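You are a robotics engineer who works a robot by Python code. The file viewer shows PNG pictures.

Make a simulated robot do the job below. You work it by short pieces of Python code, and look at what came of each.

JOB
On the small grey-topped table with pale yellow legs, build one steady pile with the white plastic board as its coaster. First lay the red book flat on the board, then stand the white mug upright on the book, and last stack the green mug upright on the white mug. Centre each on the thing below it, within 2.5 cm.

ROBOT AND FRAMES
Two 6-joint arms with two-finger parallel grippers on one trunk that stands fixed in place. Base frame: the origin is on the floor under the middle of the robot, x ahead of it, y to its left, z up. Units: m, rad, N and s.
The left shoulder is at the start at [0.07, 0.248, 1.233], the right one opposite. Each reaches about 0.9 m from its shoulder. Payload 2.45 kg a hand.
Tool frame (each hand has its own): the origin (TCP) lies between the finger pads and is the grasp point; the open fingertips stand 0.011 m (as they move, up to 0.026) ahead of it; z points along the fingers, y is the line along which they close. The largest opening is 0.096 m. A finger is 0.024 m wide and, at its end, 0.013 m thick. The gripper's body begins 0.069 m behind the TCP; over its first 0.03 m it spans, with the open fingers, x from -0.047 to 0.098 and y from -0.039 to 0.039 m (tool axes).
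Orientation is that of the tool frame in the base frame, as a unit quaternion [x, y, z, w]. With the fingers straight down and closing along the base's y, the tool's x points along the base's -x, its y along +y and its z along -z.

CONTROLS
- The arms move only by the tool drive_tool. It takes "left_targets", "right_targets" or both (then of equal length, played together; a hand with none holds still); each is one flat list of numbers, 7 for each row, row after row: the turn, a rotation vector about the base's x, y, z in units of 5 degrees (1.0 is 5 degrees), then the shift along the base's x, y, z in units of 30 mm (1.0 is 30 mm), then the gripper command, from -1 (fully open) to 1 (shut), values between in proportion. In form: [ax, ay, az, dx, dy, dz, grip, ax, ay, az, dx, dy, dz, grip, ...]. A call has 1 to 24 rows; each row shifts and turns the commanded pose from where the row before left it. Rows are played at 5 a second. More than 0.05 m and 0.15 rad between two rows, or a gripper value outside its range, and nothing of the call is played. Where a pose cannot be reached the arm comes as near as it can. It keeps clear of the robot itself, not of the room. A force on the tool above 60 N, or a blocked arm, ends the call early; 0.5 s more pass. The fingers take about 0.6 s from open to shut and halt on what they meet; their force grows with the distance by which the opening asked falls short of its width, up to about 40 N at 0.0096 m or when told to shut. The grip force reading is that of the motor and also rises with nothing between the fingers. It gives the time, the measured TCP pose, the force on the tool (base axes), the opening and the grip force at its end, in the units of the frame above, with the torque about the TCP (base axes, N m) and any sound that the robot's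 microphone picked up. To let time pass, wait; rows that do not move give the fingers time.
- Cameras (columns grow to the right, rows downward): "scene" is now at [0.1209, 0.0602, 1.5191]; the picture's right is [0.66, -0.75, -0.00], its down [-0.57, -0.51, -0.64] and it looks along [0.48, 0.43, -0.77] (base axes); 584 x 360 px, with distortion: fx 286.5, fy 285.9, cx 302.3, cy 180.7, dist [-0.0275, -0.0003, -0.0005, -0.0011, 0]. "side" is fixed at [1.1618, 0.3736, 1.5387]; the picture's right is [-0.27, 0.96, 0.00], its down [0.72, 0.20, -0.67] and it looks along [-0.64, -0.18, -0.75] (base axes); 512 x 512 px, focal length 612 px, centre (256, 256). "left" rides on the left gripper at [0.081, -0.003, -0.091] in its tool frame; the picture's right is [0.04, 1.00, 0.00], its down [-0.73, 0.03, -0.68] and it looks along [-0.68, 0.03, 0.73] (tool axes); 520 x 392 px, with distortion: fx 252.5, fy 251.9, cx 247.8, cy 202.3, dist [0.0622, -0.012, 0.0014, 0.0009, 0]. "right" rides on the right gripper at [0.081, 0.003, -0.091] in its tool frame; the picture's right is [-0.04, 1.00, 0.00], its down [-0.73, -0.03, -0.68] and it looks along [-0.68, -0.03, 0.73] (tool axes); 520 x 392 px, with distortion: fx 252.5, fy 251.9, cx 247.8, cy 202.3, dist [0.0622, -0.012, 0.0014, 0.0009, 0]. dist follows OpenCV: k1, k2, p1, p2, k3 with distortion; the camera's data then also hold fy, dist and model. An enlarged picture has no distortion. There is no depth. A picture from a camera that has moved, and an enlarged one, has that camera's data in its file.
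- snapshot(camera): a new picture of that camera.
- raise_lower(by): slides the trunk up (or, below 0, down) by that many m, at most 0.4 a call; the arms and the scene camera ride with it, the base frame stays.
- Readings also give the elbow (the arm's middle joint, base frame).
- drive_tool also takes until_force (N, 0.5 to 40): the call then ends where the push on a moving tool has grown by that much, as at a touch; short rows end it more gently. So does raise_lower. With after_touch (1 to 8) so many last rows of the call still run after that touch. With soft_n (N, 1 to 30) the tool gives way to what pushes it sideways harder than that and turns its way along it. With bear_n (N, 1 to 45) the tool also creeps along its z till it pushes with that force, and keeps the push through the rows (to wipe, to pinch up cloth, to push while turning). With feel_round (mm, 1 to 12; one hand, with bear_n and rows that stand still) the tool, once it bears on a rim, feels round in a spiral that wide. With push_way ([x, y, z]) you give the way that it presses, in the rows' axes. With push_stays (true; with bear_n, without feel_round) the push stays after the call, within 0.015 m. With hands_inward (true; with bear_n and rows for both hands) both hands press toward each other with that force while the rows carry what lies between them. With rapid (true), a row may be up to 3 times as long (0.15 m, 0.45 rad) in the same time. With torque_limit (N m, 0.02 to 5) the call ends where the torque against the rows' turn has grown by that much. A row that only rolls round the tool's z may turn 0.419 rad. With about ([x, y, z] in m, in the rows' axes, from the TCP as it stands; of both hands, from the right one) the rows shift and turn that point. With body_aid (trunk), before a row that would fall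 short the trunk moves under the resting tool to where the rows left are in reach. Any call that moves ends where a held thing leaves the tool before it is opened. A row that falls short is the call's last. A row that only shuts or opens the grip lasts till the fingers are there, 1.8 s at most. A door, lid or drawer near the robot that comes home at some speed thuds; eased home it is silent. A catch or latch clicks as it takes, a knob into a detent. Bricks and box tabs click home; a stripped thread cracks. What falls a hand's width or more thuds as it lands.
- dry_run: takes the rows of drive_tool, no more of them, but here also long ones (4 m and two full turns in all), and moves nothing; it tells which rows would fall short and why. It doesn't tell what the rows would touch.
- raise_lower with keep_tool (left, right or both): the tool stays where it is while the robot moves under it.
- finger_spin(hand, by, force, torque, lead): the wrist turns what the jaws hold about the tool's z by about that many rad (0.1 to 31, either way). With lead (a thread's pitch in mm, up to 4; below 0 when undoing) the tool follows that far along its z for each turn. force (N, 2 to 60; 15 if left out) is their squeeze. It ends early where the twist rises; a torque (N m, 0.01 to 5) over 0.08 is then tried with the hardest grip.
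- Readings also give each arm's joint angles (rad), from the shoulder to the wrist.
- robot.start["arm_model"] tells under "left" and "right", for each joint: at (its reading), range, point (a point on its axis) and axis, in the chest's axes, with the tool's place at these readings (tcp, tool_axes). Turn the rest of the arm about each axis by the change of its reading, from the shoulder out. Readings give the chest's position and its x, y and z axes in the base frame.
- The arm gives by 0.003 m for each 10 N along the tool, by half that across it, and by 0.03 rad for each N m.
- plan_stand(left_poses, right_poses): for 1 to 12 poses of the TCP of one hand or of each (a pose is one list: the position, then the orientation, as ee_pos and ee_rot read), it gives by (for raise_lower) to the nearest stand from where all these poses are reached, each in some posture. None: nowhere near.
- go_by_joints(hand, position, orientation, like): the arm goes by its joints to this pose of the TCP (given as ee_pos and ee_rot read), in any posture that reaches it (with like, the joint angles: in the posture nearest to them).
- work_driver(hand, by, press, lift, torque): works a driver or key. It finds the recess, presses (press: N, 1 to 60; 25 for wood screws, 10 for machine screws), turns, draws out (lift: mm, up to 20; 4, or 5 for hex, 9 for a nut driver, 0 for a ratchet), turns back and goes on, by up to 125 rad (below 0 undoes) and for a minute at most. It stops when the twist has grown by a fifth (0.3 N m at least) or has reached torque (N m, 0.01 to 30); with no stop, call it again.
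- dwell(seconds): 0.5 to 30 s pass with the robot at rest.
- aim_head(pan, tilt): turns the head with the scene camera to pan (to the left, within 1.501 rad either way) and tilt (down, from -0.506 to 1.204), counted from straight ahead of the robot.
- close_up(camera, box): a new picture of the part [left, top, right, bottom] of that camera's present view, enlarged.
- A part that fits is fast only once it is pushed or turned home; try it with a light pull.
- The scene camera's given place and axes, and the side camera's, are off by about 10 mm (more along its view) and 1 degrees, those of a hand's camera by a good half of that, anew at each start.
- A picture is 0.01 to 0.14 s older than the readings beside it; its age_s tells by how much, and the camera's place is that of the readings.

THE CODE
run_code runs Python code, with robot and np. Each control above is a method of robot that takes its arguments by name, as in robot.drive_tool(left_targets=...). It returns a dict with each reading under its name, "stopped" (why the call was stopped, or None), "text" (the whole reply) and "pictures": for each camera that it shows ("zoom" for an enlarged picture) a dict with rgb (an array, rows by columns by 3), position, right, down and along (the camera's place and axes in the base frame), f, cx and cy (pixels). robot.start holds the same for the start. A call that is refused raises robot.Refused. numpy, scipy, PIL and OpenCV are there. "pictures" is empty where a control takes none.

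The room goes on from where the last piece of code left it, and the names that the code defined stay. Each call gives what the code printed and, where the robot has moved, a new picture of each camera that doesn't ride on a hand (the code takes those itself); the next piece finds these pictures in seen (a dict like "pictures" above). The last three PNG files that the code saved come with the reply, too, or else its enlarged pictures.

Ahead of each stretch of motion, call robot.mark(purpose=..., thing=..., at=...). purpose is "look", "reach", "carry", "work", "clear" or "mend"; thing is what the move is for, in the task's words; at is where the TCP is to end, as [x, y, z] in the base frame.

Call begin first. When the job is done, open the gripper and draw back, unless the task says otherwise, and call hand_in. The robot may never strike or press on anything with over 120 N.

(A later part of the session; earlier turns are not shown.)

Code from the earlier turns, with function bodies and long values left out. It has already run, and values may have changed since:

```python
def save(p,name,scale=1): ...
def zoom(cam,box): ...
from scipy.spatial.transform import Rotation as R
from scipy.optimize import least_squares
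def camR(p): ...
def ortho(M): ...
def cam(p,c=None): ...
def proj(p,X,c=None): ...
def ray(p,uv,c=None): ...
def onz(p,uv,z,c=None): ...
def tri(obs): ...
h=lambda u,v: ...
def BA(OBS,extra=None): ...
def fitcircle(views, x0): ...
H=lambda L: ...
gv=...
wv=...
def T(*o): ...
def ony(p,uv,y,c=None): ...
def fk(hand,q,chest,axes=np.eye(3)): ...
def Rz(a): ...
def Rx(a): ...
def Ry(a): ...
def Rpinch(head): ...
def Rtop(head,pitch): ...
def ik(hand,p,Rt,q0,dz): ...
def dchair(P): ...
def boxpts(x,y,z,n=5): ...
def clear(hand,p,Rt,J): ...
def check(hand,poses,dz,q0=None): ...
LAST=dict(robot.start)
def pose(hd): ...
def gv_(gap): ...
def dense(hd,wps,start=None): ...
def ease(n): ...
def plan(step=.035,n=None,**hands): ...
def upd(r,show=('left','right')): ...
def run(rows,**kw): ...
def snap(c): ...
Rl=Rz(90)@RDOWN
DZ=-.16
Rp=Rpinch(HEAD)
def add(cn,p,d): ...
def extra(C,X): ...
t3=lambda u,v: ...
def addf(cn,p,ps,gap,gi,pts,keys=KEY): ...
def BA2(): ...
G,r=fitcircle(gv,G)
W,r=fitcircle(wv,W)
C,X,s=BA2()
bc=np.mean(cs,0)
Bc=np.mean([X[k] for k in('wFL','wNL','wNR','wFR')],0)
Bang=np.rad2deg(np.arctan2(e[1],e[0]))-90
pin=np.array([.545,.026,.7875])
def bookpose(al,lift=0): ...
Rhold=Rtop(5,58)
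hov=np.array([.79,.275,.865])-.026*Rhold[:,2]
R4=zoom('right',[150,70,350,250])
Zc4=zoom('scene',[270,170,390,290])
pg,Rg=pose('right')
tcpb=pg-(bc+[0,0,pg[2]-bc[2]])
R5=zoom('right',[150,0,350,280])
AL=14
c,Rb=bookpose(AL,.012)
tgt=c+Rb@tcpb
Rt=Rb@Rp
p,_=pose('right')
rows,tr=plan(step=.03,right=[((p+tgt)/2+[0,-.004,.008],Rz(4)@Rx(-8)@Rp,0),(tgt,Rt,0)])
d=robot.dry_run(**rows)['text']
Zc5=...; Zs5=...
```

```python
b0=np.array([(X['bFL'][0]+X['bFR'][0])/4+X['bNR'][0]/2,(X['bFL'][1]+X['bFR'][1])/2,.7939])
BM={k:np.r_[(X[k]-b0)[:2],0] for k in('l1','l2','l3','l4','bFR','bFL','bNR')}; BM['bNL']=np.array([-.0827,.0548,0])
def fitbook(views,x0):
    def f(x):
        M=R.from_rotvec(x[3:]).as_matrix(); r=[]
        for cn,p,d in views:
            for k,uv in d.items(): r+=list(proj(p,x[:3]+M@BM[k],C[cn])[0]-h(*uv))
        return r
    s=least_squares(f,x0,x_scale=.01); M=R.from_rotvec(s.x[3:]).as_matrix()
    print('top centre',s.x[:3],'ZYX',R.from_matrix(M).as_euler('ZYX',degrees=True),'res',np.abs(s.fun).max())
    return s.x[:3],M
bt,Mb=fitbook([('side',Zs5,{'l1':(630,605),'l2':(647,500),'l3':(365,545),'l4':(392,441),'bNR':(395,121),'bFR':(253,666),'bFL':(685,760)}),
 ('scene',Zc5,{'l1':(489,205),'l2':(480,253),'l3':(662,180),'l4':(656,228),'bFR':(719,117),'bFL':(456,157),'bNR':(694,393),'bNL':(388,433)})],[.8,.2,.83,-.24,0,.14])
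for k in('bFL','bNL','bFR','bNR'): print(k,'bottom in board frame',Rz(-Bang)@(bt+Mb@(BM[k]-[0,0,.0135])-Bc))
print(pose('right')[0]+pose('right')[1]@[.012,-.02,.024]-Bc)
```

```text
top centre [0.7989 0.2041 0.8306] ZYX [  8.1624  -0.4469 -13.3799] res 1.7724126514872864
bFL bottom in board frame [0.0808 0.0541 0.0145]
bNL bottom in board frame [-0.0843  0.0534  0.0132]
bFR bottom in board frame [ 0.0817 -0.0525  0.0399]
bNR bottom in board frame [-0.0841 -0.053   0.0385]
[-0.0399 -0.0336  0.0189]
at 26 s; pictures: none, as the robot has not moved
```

```python
p,Rr=pose('right')
tipL=Bc+Rz(Bang)@[-.005,.048,.0175+.0064+.004]
tl=tipL-.025*Rhold[:,2]; pl,_=pose('left')
rows,tr=plan(n=6,right=[(p+[.0013,.0015,-.0135],None,0)],left=[(tl+[0,.004,.02],Rhold,None),(tl,Rhold,None)])
r=run(rows)
robot.mark(purpose='work',thing='red book',at=list(tl-[0,0,.005]))
r=run({'left_targets':[0,0,0,0,0,-.003/.03,gv_(.002)]*4},until_force=3)
Zs6=zoom('side',[95,300,305,510]);save(Zs6,'a.png',2)
R6=zoom('right',[150,0,350,280]);save(R6,'b.png',2)
```

```text
t 27.7 stopped None
right [('ee_pos', [0.7625, 0.1459, 0.8231]), ('ee_rot', [0.106, 0.767, 0.611, 0.164]), ('force', [0.2, 0.6, 0.9]), ('ft_torque', [0.09, 0.15, -0.02]), ('finger_gap', 0.0141), ('finger_force', 39.8), ('joint angles', [1.529, -0.325, 0.0, 0.593, 1.859, -0.866, -0.796])]
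left [('ee_pos', [0.7753, 0.246, 0.8386]), ('ee_rot', [-0.043, 0.961, 0.014, 0.274]), ('force', [-0.2, -0.4, 0.1]), ('ft_torque', [0.02, 0.0, 0.0]), ('finger_gap', 0.0024), ('finger_force', 0.1), ('joint angles', [2.042, -0.026, 0.0, 1.255, -0.237, -0.234, 0.33])]
  | left joints allow a turn about the tool's z of: [3.316, -2.618]
  | right joints allow a turn about the tool's z of: [3.665, -2.094]
  | trunk travel left (down, up): [-0.557, 0.283]
  | chest position: [0.0049, 0.0002, 1.0735]
t 28.7 stopped stopped in row 3 (left hand): the force on the tool changed by as much as was asked; the commanded pose now lies on the row's line, as far along as the tool got
left [('ee_pos', [0.7753, 0.2467, 0.8366]), ('ee_rot', [-0.043, 0.961, 0.014, 0.274]), ('force', [-0.1, -0.4, 1.3]), ('ft_torque', [0.0, -0.04, 0.0]), ('finger_gap', 0.0024), ('finger_force', 0.1), ('joint angles', [2.035, -0.026, 0.0, 1.25, -0.236, -0.232, 0.328])]
  | left joints allow a turn about the tool's z of: [3.316, -2.618]
  | trunk travel left (down, up): [-0.558, 0.282]
  | chest position: [0.0048, 0.0002, 1.0735]
  | stopped in row 3 (left hand): the force on the tool changed by as much as was asked; the commanded pose now lies on the row's line, as far along as the tool got
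at 29 s; pictures: scene, side, a.png, b.png
```

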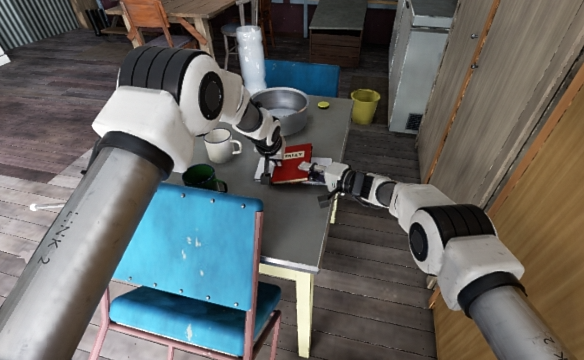

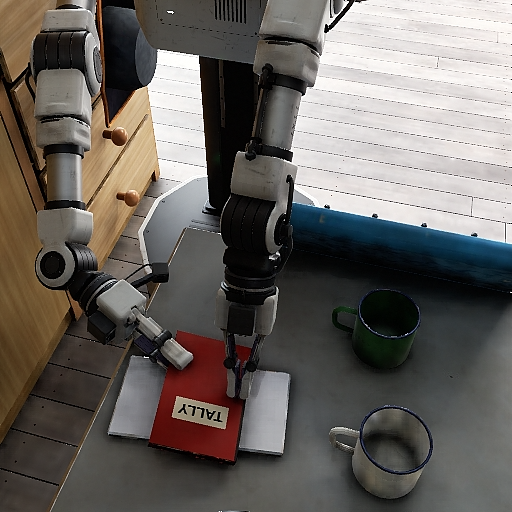

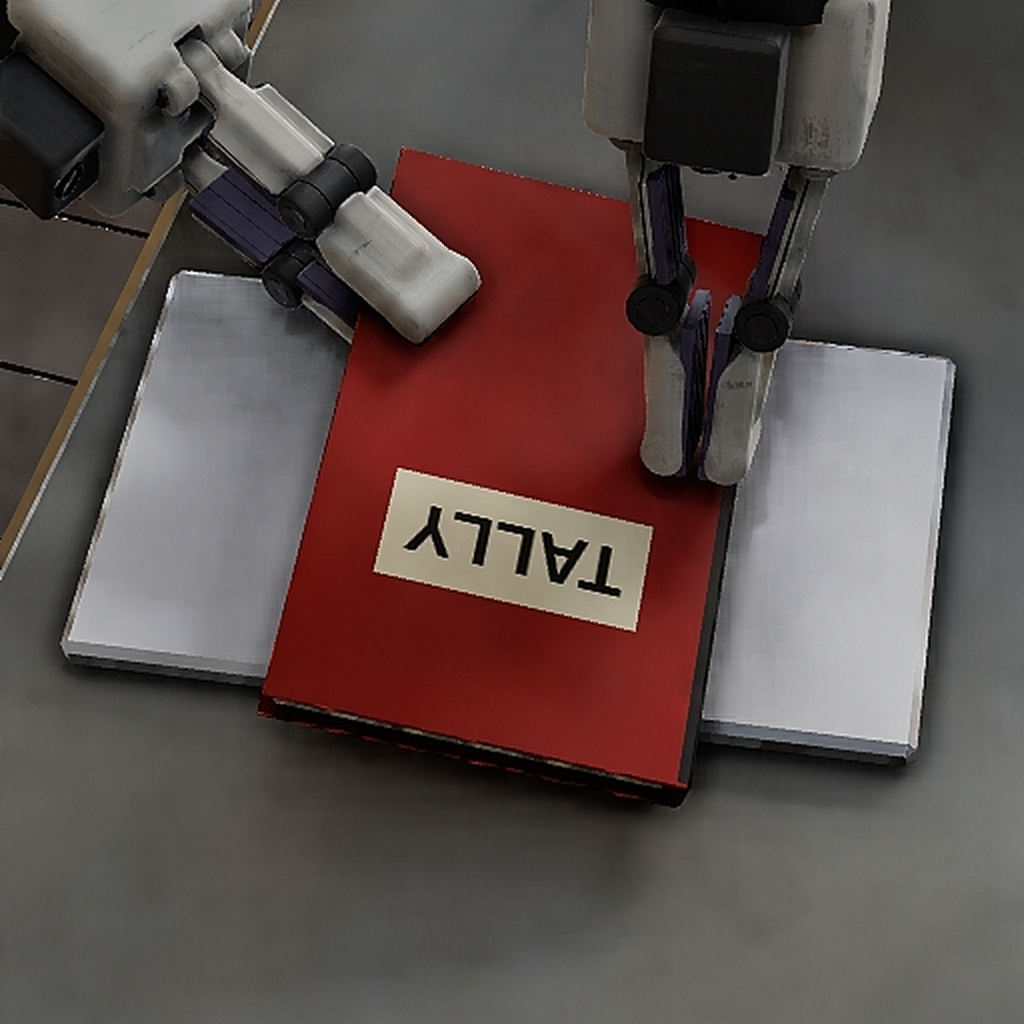

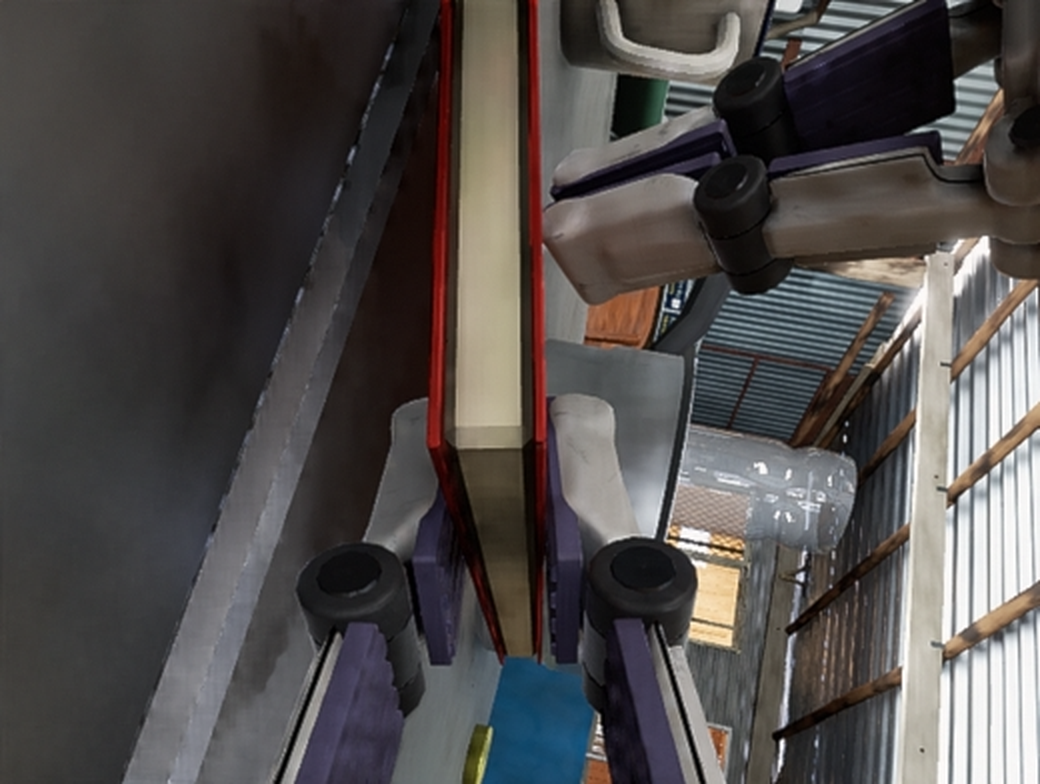

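```python
r=run({'left_targets':[0,0,0,0,0,0,gv_(.002)]*3},bear_n=5,push_way=[0,0,-1],push_stays=True)
p,Rr=pose('right'); out=Rz(Bang)@[-.28,-.96,0]
robot.mark(purpose='clear',thing='red book',at=list(p+out*.048))
g=gv_(.021)
rows=[0,0,0,0,0,0,g]*2
for s_ in (.004,.007,.007,.007,.007,.008,.008): rows+=[0,0,0]+list(out*s_/.03)+[g]
r=run({'right_targets':[float(a) for a in rows]})
print(LAST['left_force'],LAST['left_ee_pos'])
Zs7=zoom('side',[95,300,305,510]);save(Zs7,'a.png',2)
R7=zoom('right',[130,0,330,260]);save(R7,'b.png',2)
```

```text
t 29.7 stopped None
left [('ee_pos', [0.7753, 0.2466, 0.8365]), ('ee_rot', [-0.042, 0.96, 0.014, 0.275]), ('force', [-1.5, -0.1, 4.9]), ('ft_torque', [-0.05, -0.02, 0.01]), ('finger_gap', 0.0024), ('finger_force', 0.1), ('joint angles', [2.033, -0.026, 0.0, 1.248, -0.236, -0.232, 0.328])]
  | left joints allow a turn about the tool's z of: [3.316, -2.618]
  | trunk travel left (down, up): [-0.558, 0.282]
  | chest position: [0.0043, -0.0, 1.0736]
t 33.0 stopped None
right [('ee_pos', [0.755, 0.0985, 0.8224]), ('ee_rot', [0.108, 0.769, 0.609, 0.164]), ('force', [-0.1, -0.1, -0.4]), ('ft_torque', [0.01, 0.01, -0.01]), ('finger_gap', 0.0213), ('finger_force', 0.1), ('joint angles', [1.618, -0.264, 0.0, 0.806, 1.915, -0.962, -0.92])]
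  | right joints allow a turn about the tool's z of: [3.84, -2.094]
  | trunk travel left (down, up): [-0.558, 0.282]
  | chest position: [0.0042, 0.0004, 1.074]
[-0.4, -1.4, 5.1] [0.7747, 0.2462, 0.8317]
at 33 s; pictures: scene, side, a.png, b.png
```

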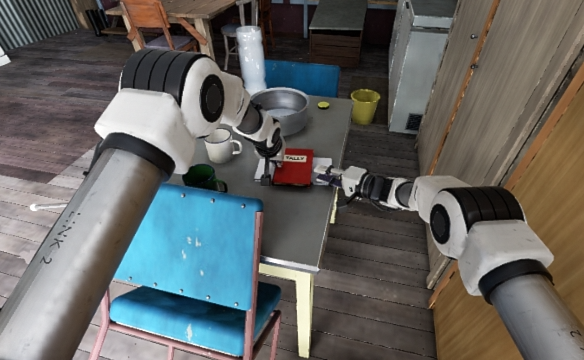

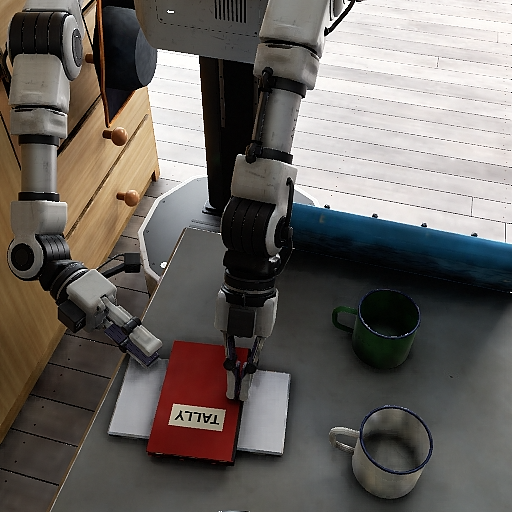

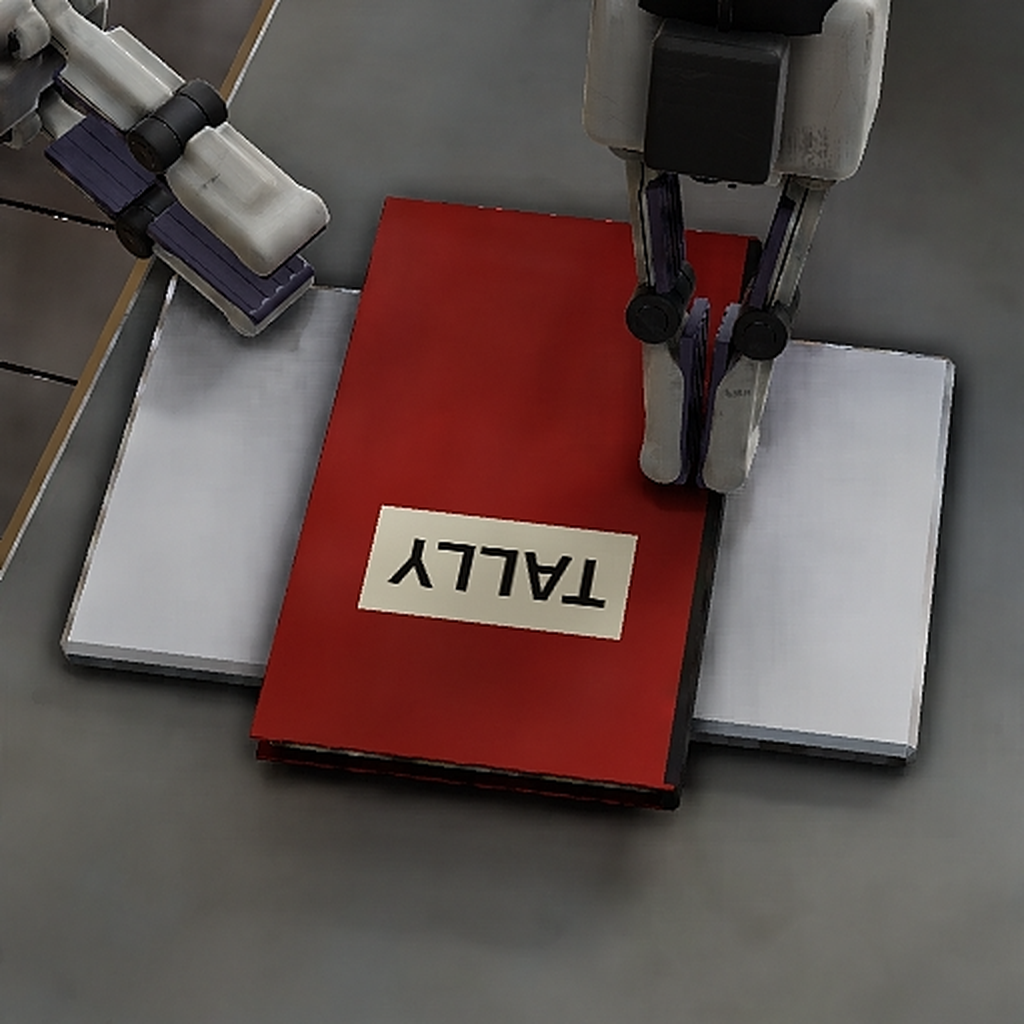

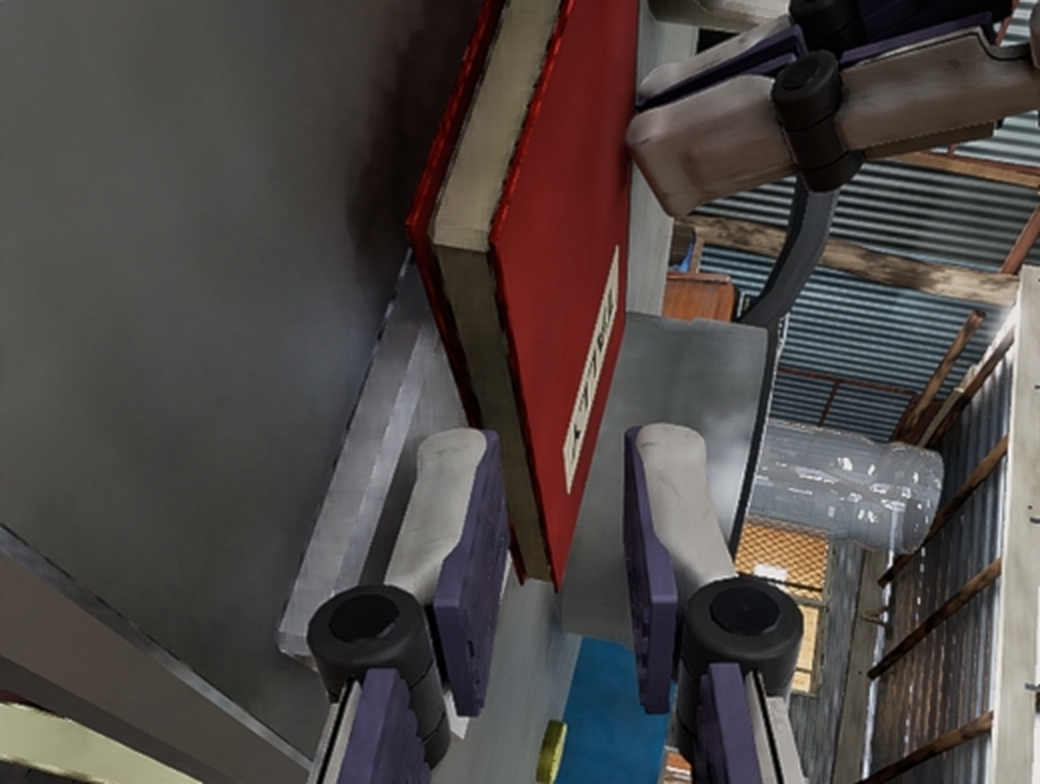

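```python
bt,Mb=fitbook([('side',Zs7,{'l1':(620,639),'l2':(637,535),'l3':(358,608),'l4':(382,505),'bNR':(386,197),'bFR':(250,735),'bFL':(680,786)}),
 ('right',R7,{'l2':(618,246),'l3':(569,493),'bFR':(558,592),'bNR':(493,243)})],[.8,.2,.805,0,0,.14])
print('book - board',bt-Bc)
G,r=fitcircle(gv,G);print(G,np.abs(r).max())
W,r=fitcircle(wv,W);print(W,np.abs(r).max())
def rimgrasp(cxy,zrim,head,pitch):
    return np.r_[cxy,zrim]+Rz(head)@[-.004,.037,-.003],Rtop(head,pitch)
for hd_,pt in ((-3,52),(0,55),(-5,50)):
    pw,Rw=rimgrasp(W[:2],.864,hd_,pt); camp=pw+Rw@[.081,0,-.091]
    print(hd_,pt,pw,'cam',camp,np.linalg.norm(camp[:2]-G[:2]))
    pp,_=rimgrasp(bt[:2],.889,hd_,pt)
    check('left',[('pre',pw+[-.01,0,.065],Rw),('g',pw,Rw),('up',pw+[0,0,.06],Rw),('place',pp,Rw)],DZ,LAST['left_joint angles'])
check('right',[('park',[.70,-.005,.89],Rpinch(75))],DZ,LAST['right_joint angles'])
```

```text
top centre [0.8013 0.2    0.8048] ZYX [ 8.415  -0.6378  0.0036] res 3.7350634176036124
book - board [ 0.0003 -0.0008  0.0138]
[0.6418 0.4207 0.8631 0.0406] 1.664786912233693
[0.8217 0.4504 0.8638 0.0407] 2.4851830921255105
-3 52 [0.8197 0.4876 0.861 ] cam [0.7    0.4938 0.8828] 0.0934977166178438
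pre err 0.000 [ 2.    0.41  0.82  0.23 -0.56 -0.64] elb [0.4  0.4  1.19] wr [0.68 0.49 1.09] {'body': 0.097, 'wrist': 0.16, 'fore': 0.147, 'bodyz': 0.134, 'wristz': 0.196}
g err 0.000 [ 1.84  0.4   0.71  0.35 -0.54 -0.72] elb [0.42 0.4  1.13] wr [0.69 0.49 1.02] {'body': 0.097, 'wrist': 0.128, 'fore': 0.095, 'bodyz': 0.069, 'wristz': 0.131}
up err 0.000 [ 1.95  0.4   0.73  0.25 -0.61 -0.63] elb [0.41 0.4  1.17] wr [0.69 0.49 1.08] {'body': 0.104, 'wrist': 0.165, 'fore': 0.141, 'bodyz': 0.129, 'wristz': 0.191}
place err 0.000 [ 2.09 -0.01  1.23  0.16 -0.2  -0.18] elb [0.42 0.25 1.23] wr [0.67 0.24 1.05] {'body': 0.075, 'wrist': 0.127, 'fore': 0.126, 'bodyz': 0.094, 'wristz': 0.156}
0 55 [0.8177 0.4874 0.861 ] cam [0.6992 0.4874 0.8891] 0.08803278770623482
pre err 0.000 [ 1.99  0.39  0.78  0.13 -0.62 -0.49] elb [0.4  0.39 1.18] wr [0.69 0.49 1.1 ] {'body': 0.102, 'wrist': 0.165, 'fore': 0.152, 'bodyz': 0.141, 'wristz': 0.199}
g err 0.000 [ 1.83  0.38  0.67  0.23 -0.59 -0.55] elb [0.42 0.39 1.13] wr [0.7  0.49 1.03] {'body': 0.097, 'wrist': 0.136, 'fore': 0.099, 'bodyz': 0.076, 'wristz': 0.134}
up err 0.000 [ 1.93  0.38  0.68  0.15 -0.66 -0.49] elb [0.41 0.39 1.17] wr [0.7  0.49 1.09] {'body': 0.108, 'wrist': 0.17, 'fore': 0.145, 'bodyz': 0.136, 'wristz': 0.194}
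place err 0.000 [ 2.08 -0.03  1.19 -0.01 -0.28  0.03] elb [0.42 0.24 1.23] wr [0.68 0.24 1.06] {'body': 0.077, 'wrist': 0.134, 'fore': 0.135, 'bodyz': 0.101, 'wristz': 0.159}
-5 50 [0.821  0.4876 0.861 ] cam [0.7009 0.4981 0.8786] 0.09743091487162504
pre err 0.000 [ 2.    0.42  0.84  0.31 -0.54 -0.75] elb [0.4  0.4  1.19] wr [0.68 0.5  1.08] {'body': 0.094, 'wrist': 0.156, 'fore': 0.144, 'bodyz': 0.129, 'wristz': 0.193}
g err 0.000 [ 1.84  0.41  0.73  0.45 -0.52 -0.84] elb [0.42 0.4  1.13] wr [0.69 0.5  1.02] {'body': 0.098, 'wrist': 0.122, 'fore': 0.092, 'bodyz': 0.064, 'wristz': 0.128}
up err 0.000 [ 1.95  0.41  0.75  0.33 -0.58 -0.74] elb [0.41 0.4  1.17] wr [0.69 0.5  1.08] {'body': 0.101, 'wrist': 0.16, 'fore': 0.138, 'bodyz': 0.124, 'wristz': 0.188}
place err 0.000 [ 2.09 -0.    1.25  0.38 -0.15 -0.44] elb [0.42 0.25 1.23] wr [0.67 0.25 1.04] {'body': 0.074, 'wrist': 0.122, 'fore': 0.12, 'bodyz': 0.089, 'wristz': 0.153}
park err 0.000 [ 1.81 -0.08  1.21  1.87 -1.4  -0.99] elb [ 0.45 -0.22  1.13] wr [ 0.65 -0.2   0.89] {'body': 0.232, 'wrist': 0.283, 'fore': 0.348, 'bodyz': 0.071, 'wristz': 0.065}
at 33 s; pictures: none, as the robot has not moved
```

```python
pw,Rw=rimgrasp(W[:2],.864,-2,55)
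pl,Rl0=pose('left'); pr,Rr=pose('right')
rows,tr=plan(step=.035,left=[(pl+[0,.006,.035],Rl0,.004),([.795,.335,.922],Rtop(2,56),.02),(pw+[-.006,0,.058],Rw,.036)],right=[([.70,-.005,.89],Rpinch(75),.096)])
d=robot.dry_run(**rows)['text'];print(d)
if d.startswith('every'):
    robot.mark(purpose='reach',thing='white mug',at=list(pw))
    r=run(rows)
    L8=snap('left');save(L8,'a.png',2)
    R8=zoom('right',[150,0,350,200]);save(R8,'b.png',2)
```

```text
every row is in reach
t 35.6 stopped None
left [('ee_pos', [0.8149, 0.4861, 0.9189]), ('ee_rot', [0.019, 0.954, -0.007, 0.299]), ('force', [-0.3, -0.4, 1.2]), ('ft_torque', [-0.01, 0.0, 0.03]), ('finger_gap', 0.0349), ('finger_force', 0.1), ('joint angles', [1.939, 0.393, 0.0, 0.695, 0.188, -0.668, -0.565])]
right [('ee_pos', [0.7014, -0.0051, 0.889]), ('ee_rot', [0.094, 0.7, 0.702, 0.092]), ('force', [-0.5, -0.5, -1.1]), ('ft_torque', [0.0, -0.03, 0.0]), ('finger_gap', 0.0954), ('finger_force', 0.0), ('joint angles', [1.806, -0.084, 0.0, 1.203, 1.869, -1.396, -0.991])]
  | left joints allow a turn about the tool's z of: [2.443, -3.491]
  | right joints allow a turn about the tool's z of: [3.84, -1.92]
  | trunk travel left (down, up): [-0.558, 0.282]
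  | chest position: [0.0051, 0.001, 1.0738]
at 36 s; pictures: scene, side, a.png, b.png
```

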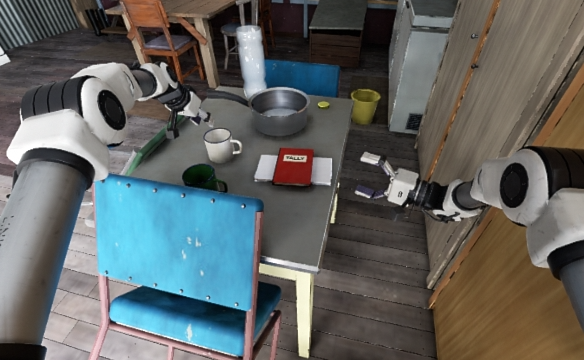

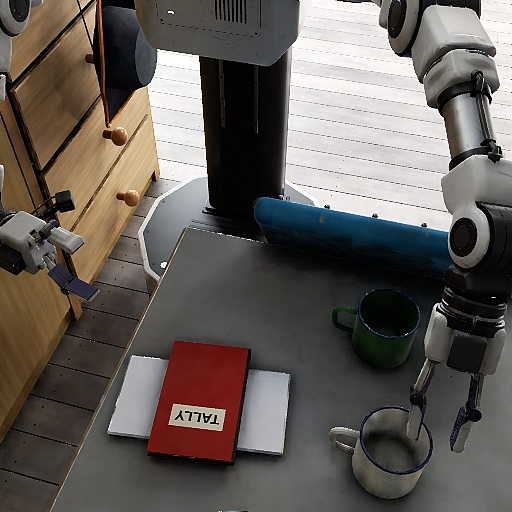

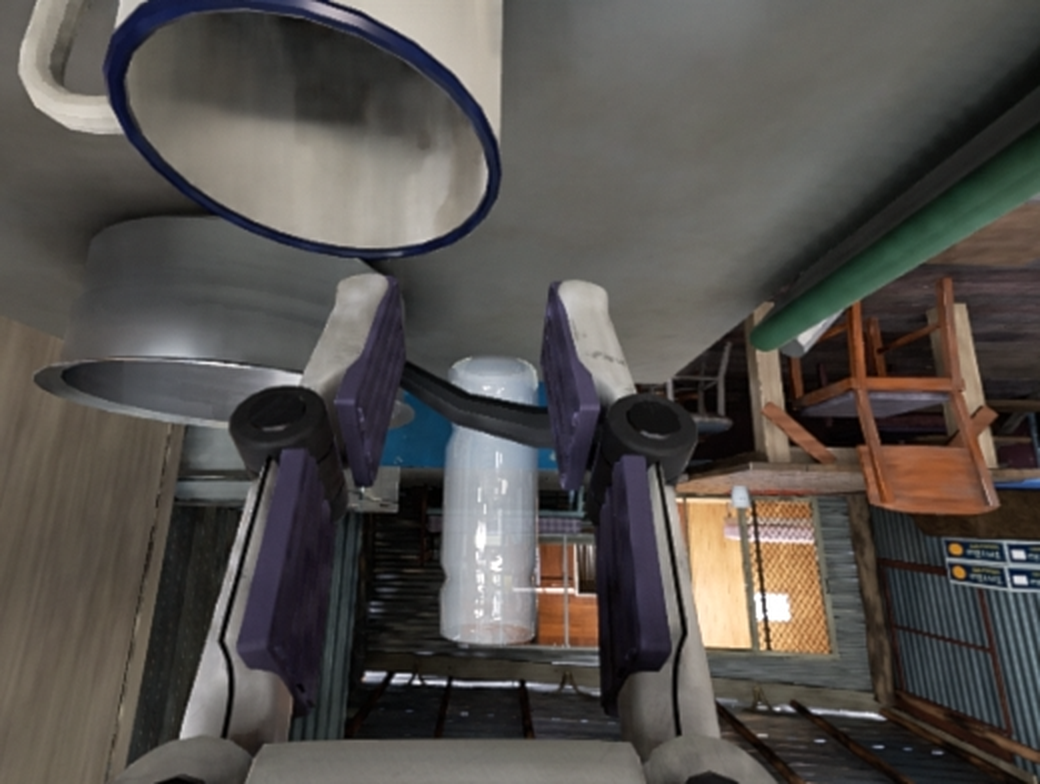

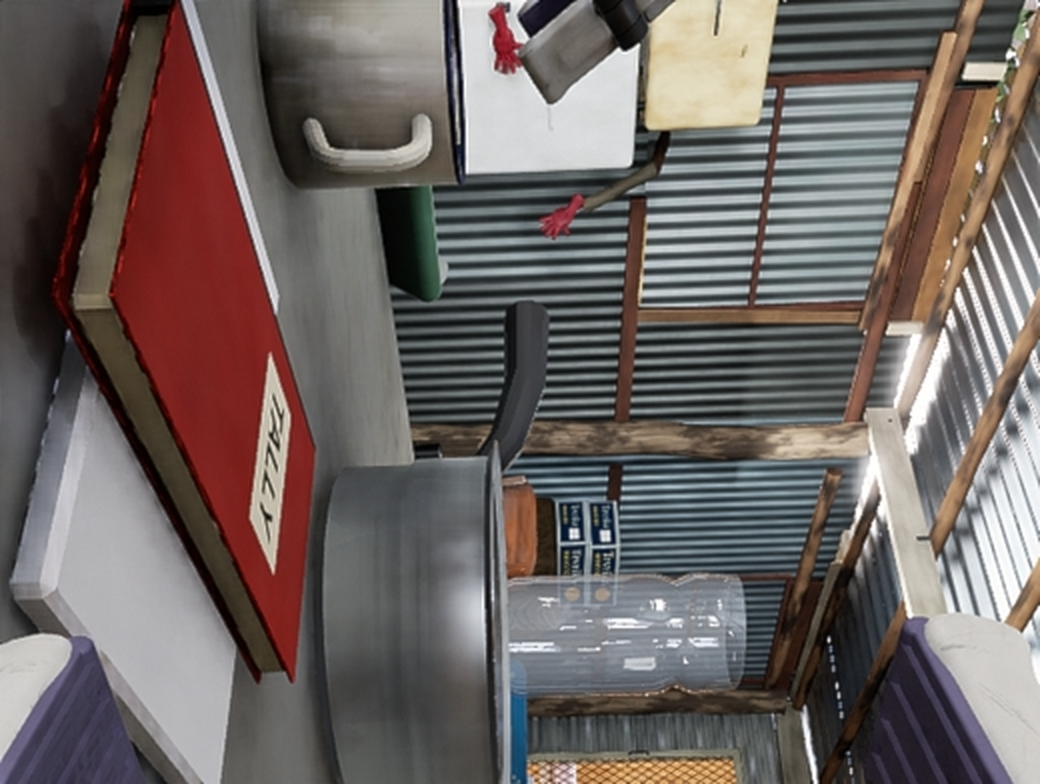

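```python
wv2=wv+[('left',L8,H([(117,75),(160,160),(260,229),(380,253),(460,233),(494,170),(455,92),(370,30),(160,15)]))]
W2,r=fitcircle(wv2,W);print(W2,r.round(1))
pw,Rw=rimgrasp(W2[:2],W2[2]+.0015,-2,55);print(pw)
if np.linalg.norm(W2[:3]-W[:3])<.006:
    rows,tr=plan(n=5,left=[(pw,Rw,.03)])
    r=run(rows)
    L9=snap('left');save(L9,'a.png',2)
    Zs9=zoom('side',[320,370,460,510]);save(Zs9,'b.png',2)
```

```text
[0.8215 0.4507 0.8631 0.0407] [-0.1  0.   0.2  0.  -0.1 -0.   0.5  0.8 -1.   0.6  1.3  0.3 -0.5  0.3  1.2  0.7 -2.7  0.2  3.6  0.3 -1.7 -3.4  0.8  2.1  1.  -1.4 -2.1 -2.9 -1.8
 -0.4  0.8  1.9  1.7]
[0.8188 0.4879 0.8616]
t 38.0 stopped None
left [('ee_pos', [0.8169, 0.4887, 0.8616]), ('ee_rot', [0.017, 0.954, -0.004, 0.299]), ('force', [-0.6, 0.1, -0.6]), ('ft_torque', [-0.02, 0.04, 0.0]), ('finger_gap', 0.0288), ('finger_force', 0.0), ('joint angles', [1.831, 0.387, 0.0, 0.66, 0.258, -0.604, -0.611])]
  | left joints allow a turn about the tool's z of: [2.269, -3.491]
  | trunk travel left (down, up): [-0.558, 0.282]
  | chest position: [0.005, 0.001, 1.0738]
at 38 s; pictures: scene, side, a.png, b.png
```

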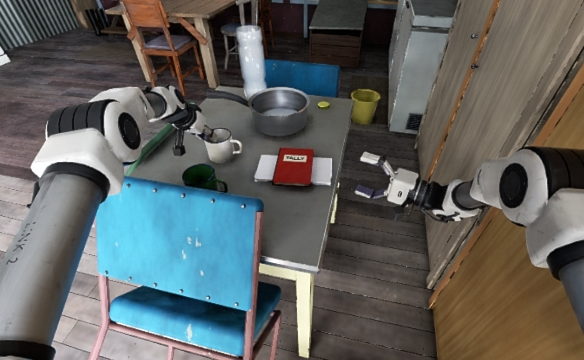

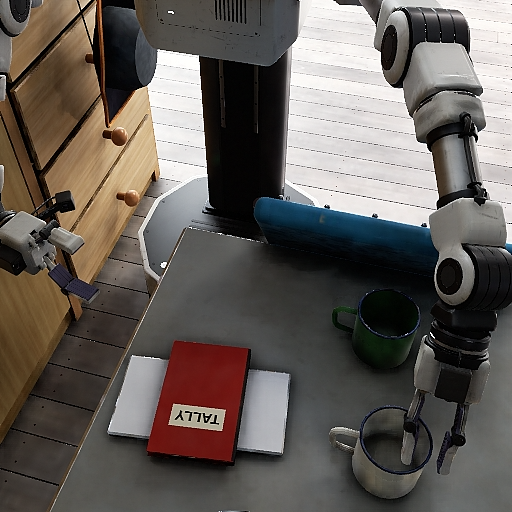

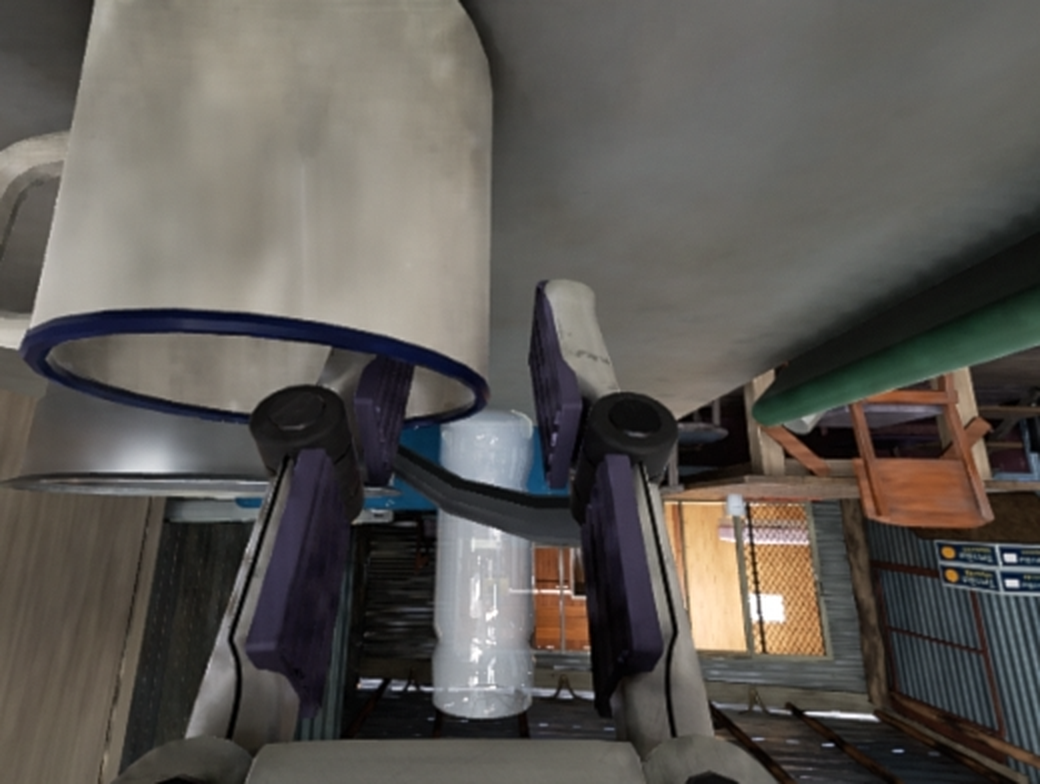

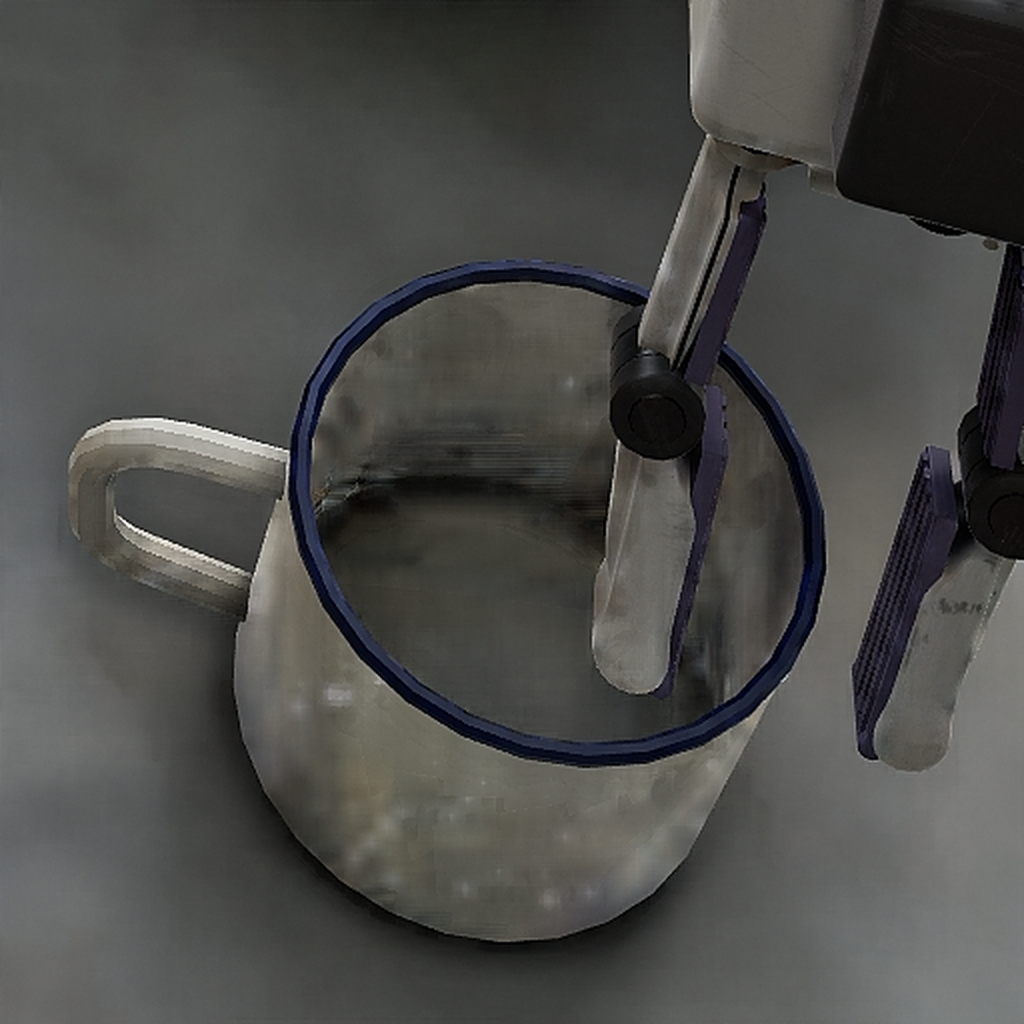

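```python
PL9=pose('left')
r=run({'left_targets':[0,0,0,0,0,0,gv_(.014)]+[0,0,0,0,0,0,1.0]*2})
PL10=pose('left')
L10=snap('left');save(L10,'a.png',2)
Zs10=zoom('side',[320,370,460,510]);save(Zs10,'b.png',2)
```

```text
t 39.3 stopped None
left [('ee_pos', [0.8173, 0.4892, 0.8616]), ('ee_rot', [0.016, 0.954, -0.003, 0.299]), ('force', [0.0, -0.5, -0.1]), ('ft_torque', [0.07, 0.02, -0.01]), ('finger_gap', 0.0085), ('finger_force', 39.5), ('joint angles', [1.829, 0.387, 0.0, 0.656, 0.258, -0.606, -0.613])]
  | left joints allow a turn about the tool's z of: [2.269, -3.491]
  | trunk travel left (down, up): [-0.558, 0.282]
  | chest position: [0.0052, 0.0012, 1.0738]
at 39 s; pictures: scene, side, a.png, b.png
```

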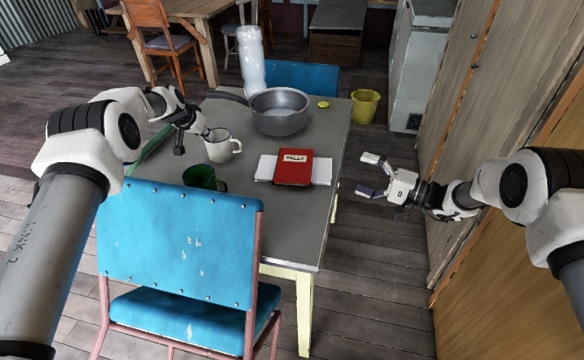

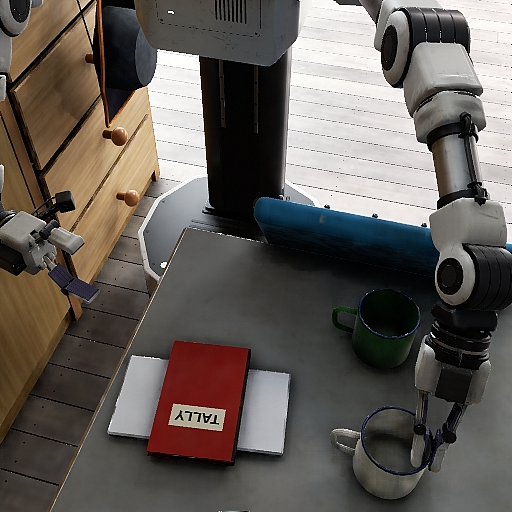

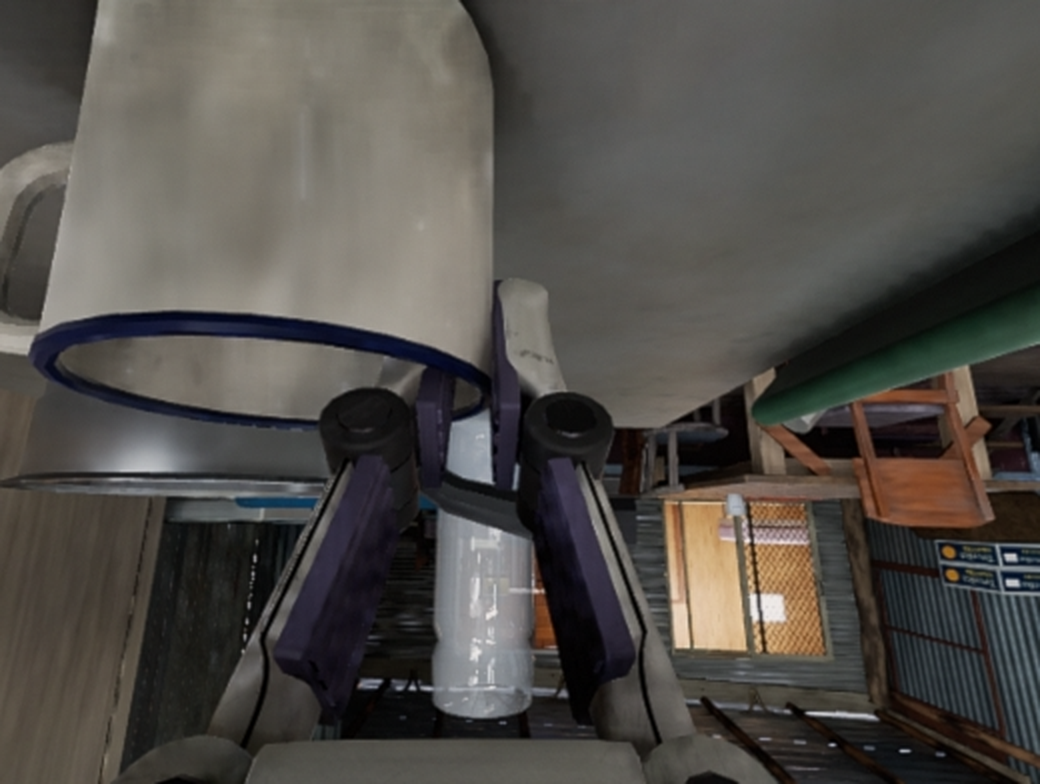

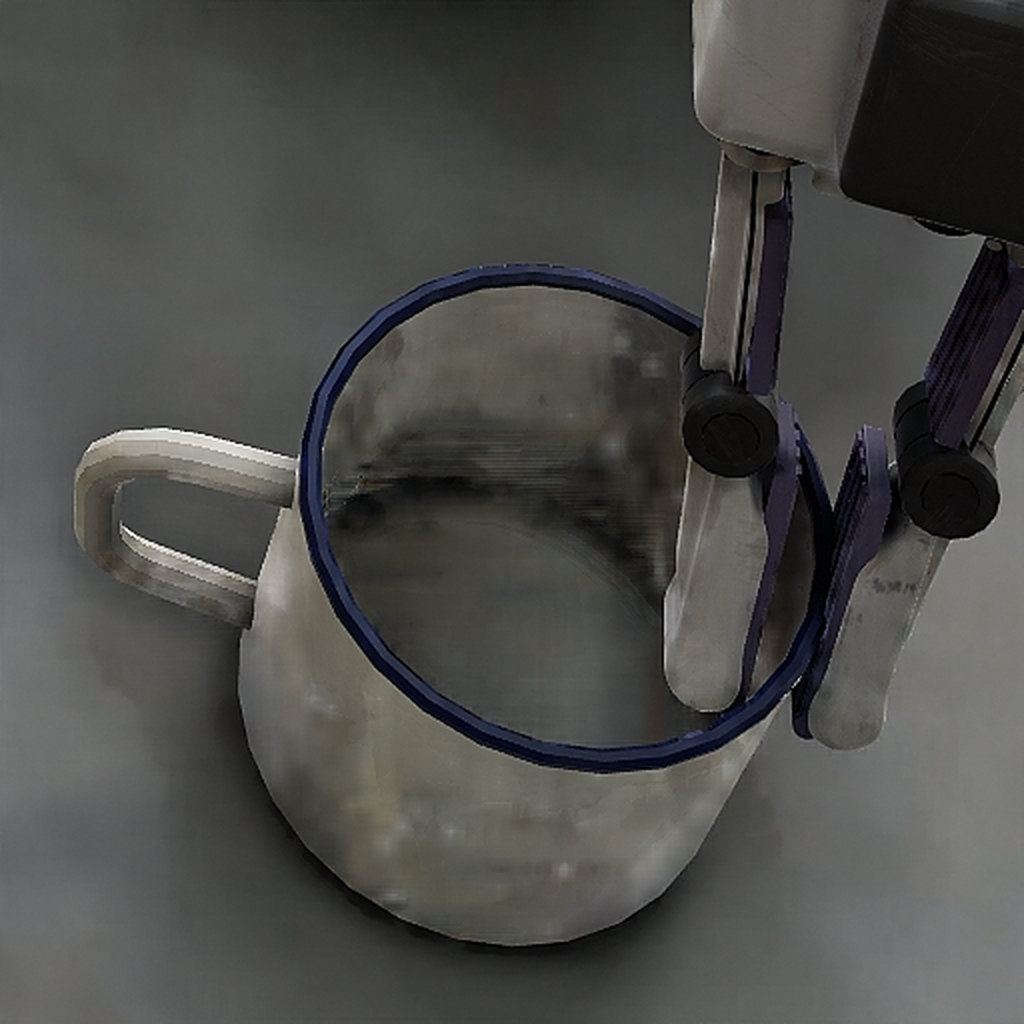

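```python
p,Rc=pose('left'); wc=np.array([.8224,.4514]); dxy=bt[:2]-wc
pplace=p+np.r_[dxy,.0245]
robot.mark(purpose='carry',thing='white mug',at=list(pplace))
rows,tr=plan(step=.028,left=[(p+[-.002,-.004,.035],Rc,0),(p+[-.008,-.06,.062],Rc,0),(pplace+[0,.04,.034],Rc,0),(pplace+[0,0,.010],Rc,0)])
check('left',tr['left'][::3],DZ,LAST['left_joint angles'])
d=robot.dry_run(**rows)['text'];print(d)
if d.startswith('every'):
    r=run(rows)
    L11=snap('left');save(L11,'a.png',2)
    R11=zoom('right',[150,0,350,200]);save(R11,'b.png',2)
    Zs11=zoom('side',[95,300,305,510]);save(Zs11,'c.png',2)
```

```text
0 err 0.000 [ 1.82  0.39  0.65  0.26 -0.61 -0.6 ] elb [0.42 0.39 1.13] wr [0.7  0.49 1.03] {'body': 0.095, 'wrist': 0.137, 'fore': 0.098, 'bodyz': 0.077, 'wristz': 0.135}
3 err 0.000 [ 1.95  0.37  0.76  0.17 -0.61 -0.53] elb [0.41 0.39 1.17] wr [0.7  0.48 1.08] {'body': 0.099, 'wrist': 0.161, 'fore': 0.14, 'bodyz': 0.124, 'wristz': 0.183}
6 err 0.000 [ 2.08  0.26  1.02  0.09 -0.46 -0.37] elb [0.41 0.35 1.22] wr [0.69 0.4  1.09] {'body': 0.098, 'wrist': 0.162, 'fore': 0.162, 'bodyz': 0.138, 'wristz': 0.197}
9 err 0.000 [ 2.13  0.12  1.17  0.06 -0.36 -0.21] elb [0.41 0.3  1.24] wr [0.68 0.31 1.09] {'body': 0.091, 'wrist': 0.155, 'fore': 0.162, 'bodyz': 0.137, 'wristz': 0.195}
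12 err 0.000 [ 2.11 -0.    1.2   0.05 -0.31 -0.07] elb [0.41 0.25 1.24] wr [0.68 0.25 1.07] {'body': 0.08, 'wrist': 0.142, 'fore': 0.148, 'bodyz': 0.117, 'wristz': 0.176}
every row is in reach
t 43.1 stopped None
left [('ee_pos', [0.7966, 0.2366, 0.8945]), ('ee_rot', [0.016, 0.954, -0.003, 0.299]), ('force', [0.2, -0.5, -0.4]), ('ft_torque', [0.07, 0.0, -0.01]), ('finger_gap', 0.0085), ('finger_force', 40.0), ('joint angles', [2.103, -0.016, 0.0, 1.203, 0.052, -0.288, -0.066])]
  | left joints allow a turn about the tool's z of: [2.967, -2.967]
  | trunk travel left (down, up): [-0.558, 0.282]
  | chest position: [0.0049, -0.0002, 1.074]
at 43 s; pictures: scene, side, a.png, b.png, c.png
```

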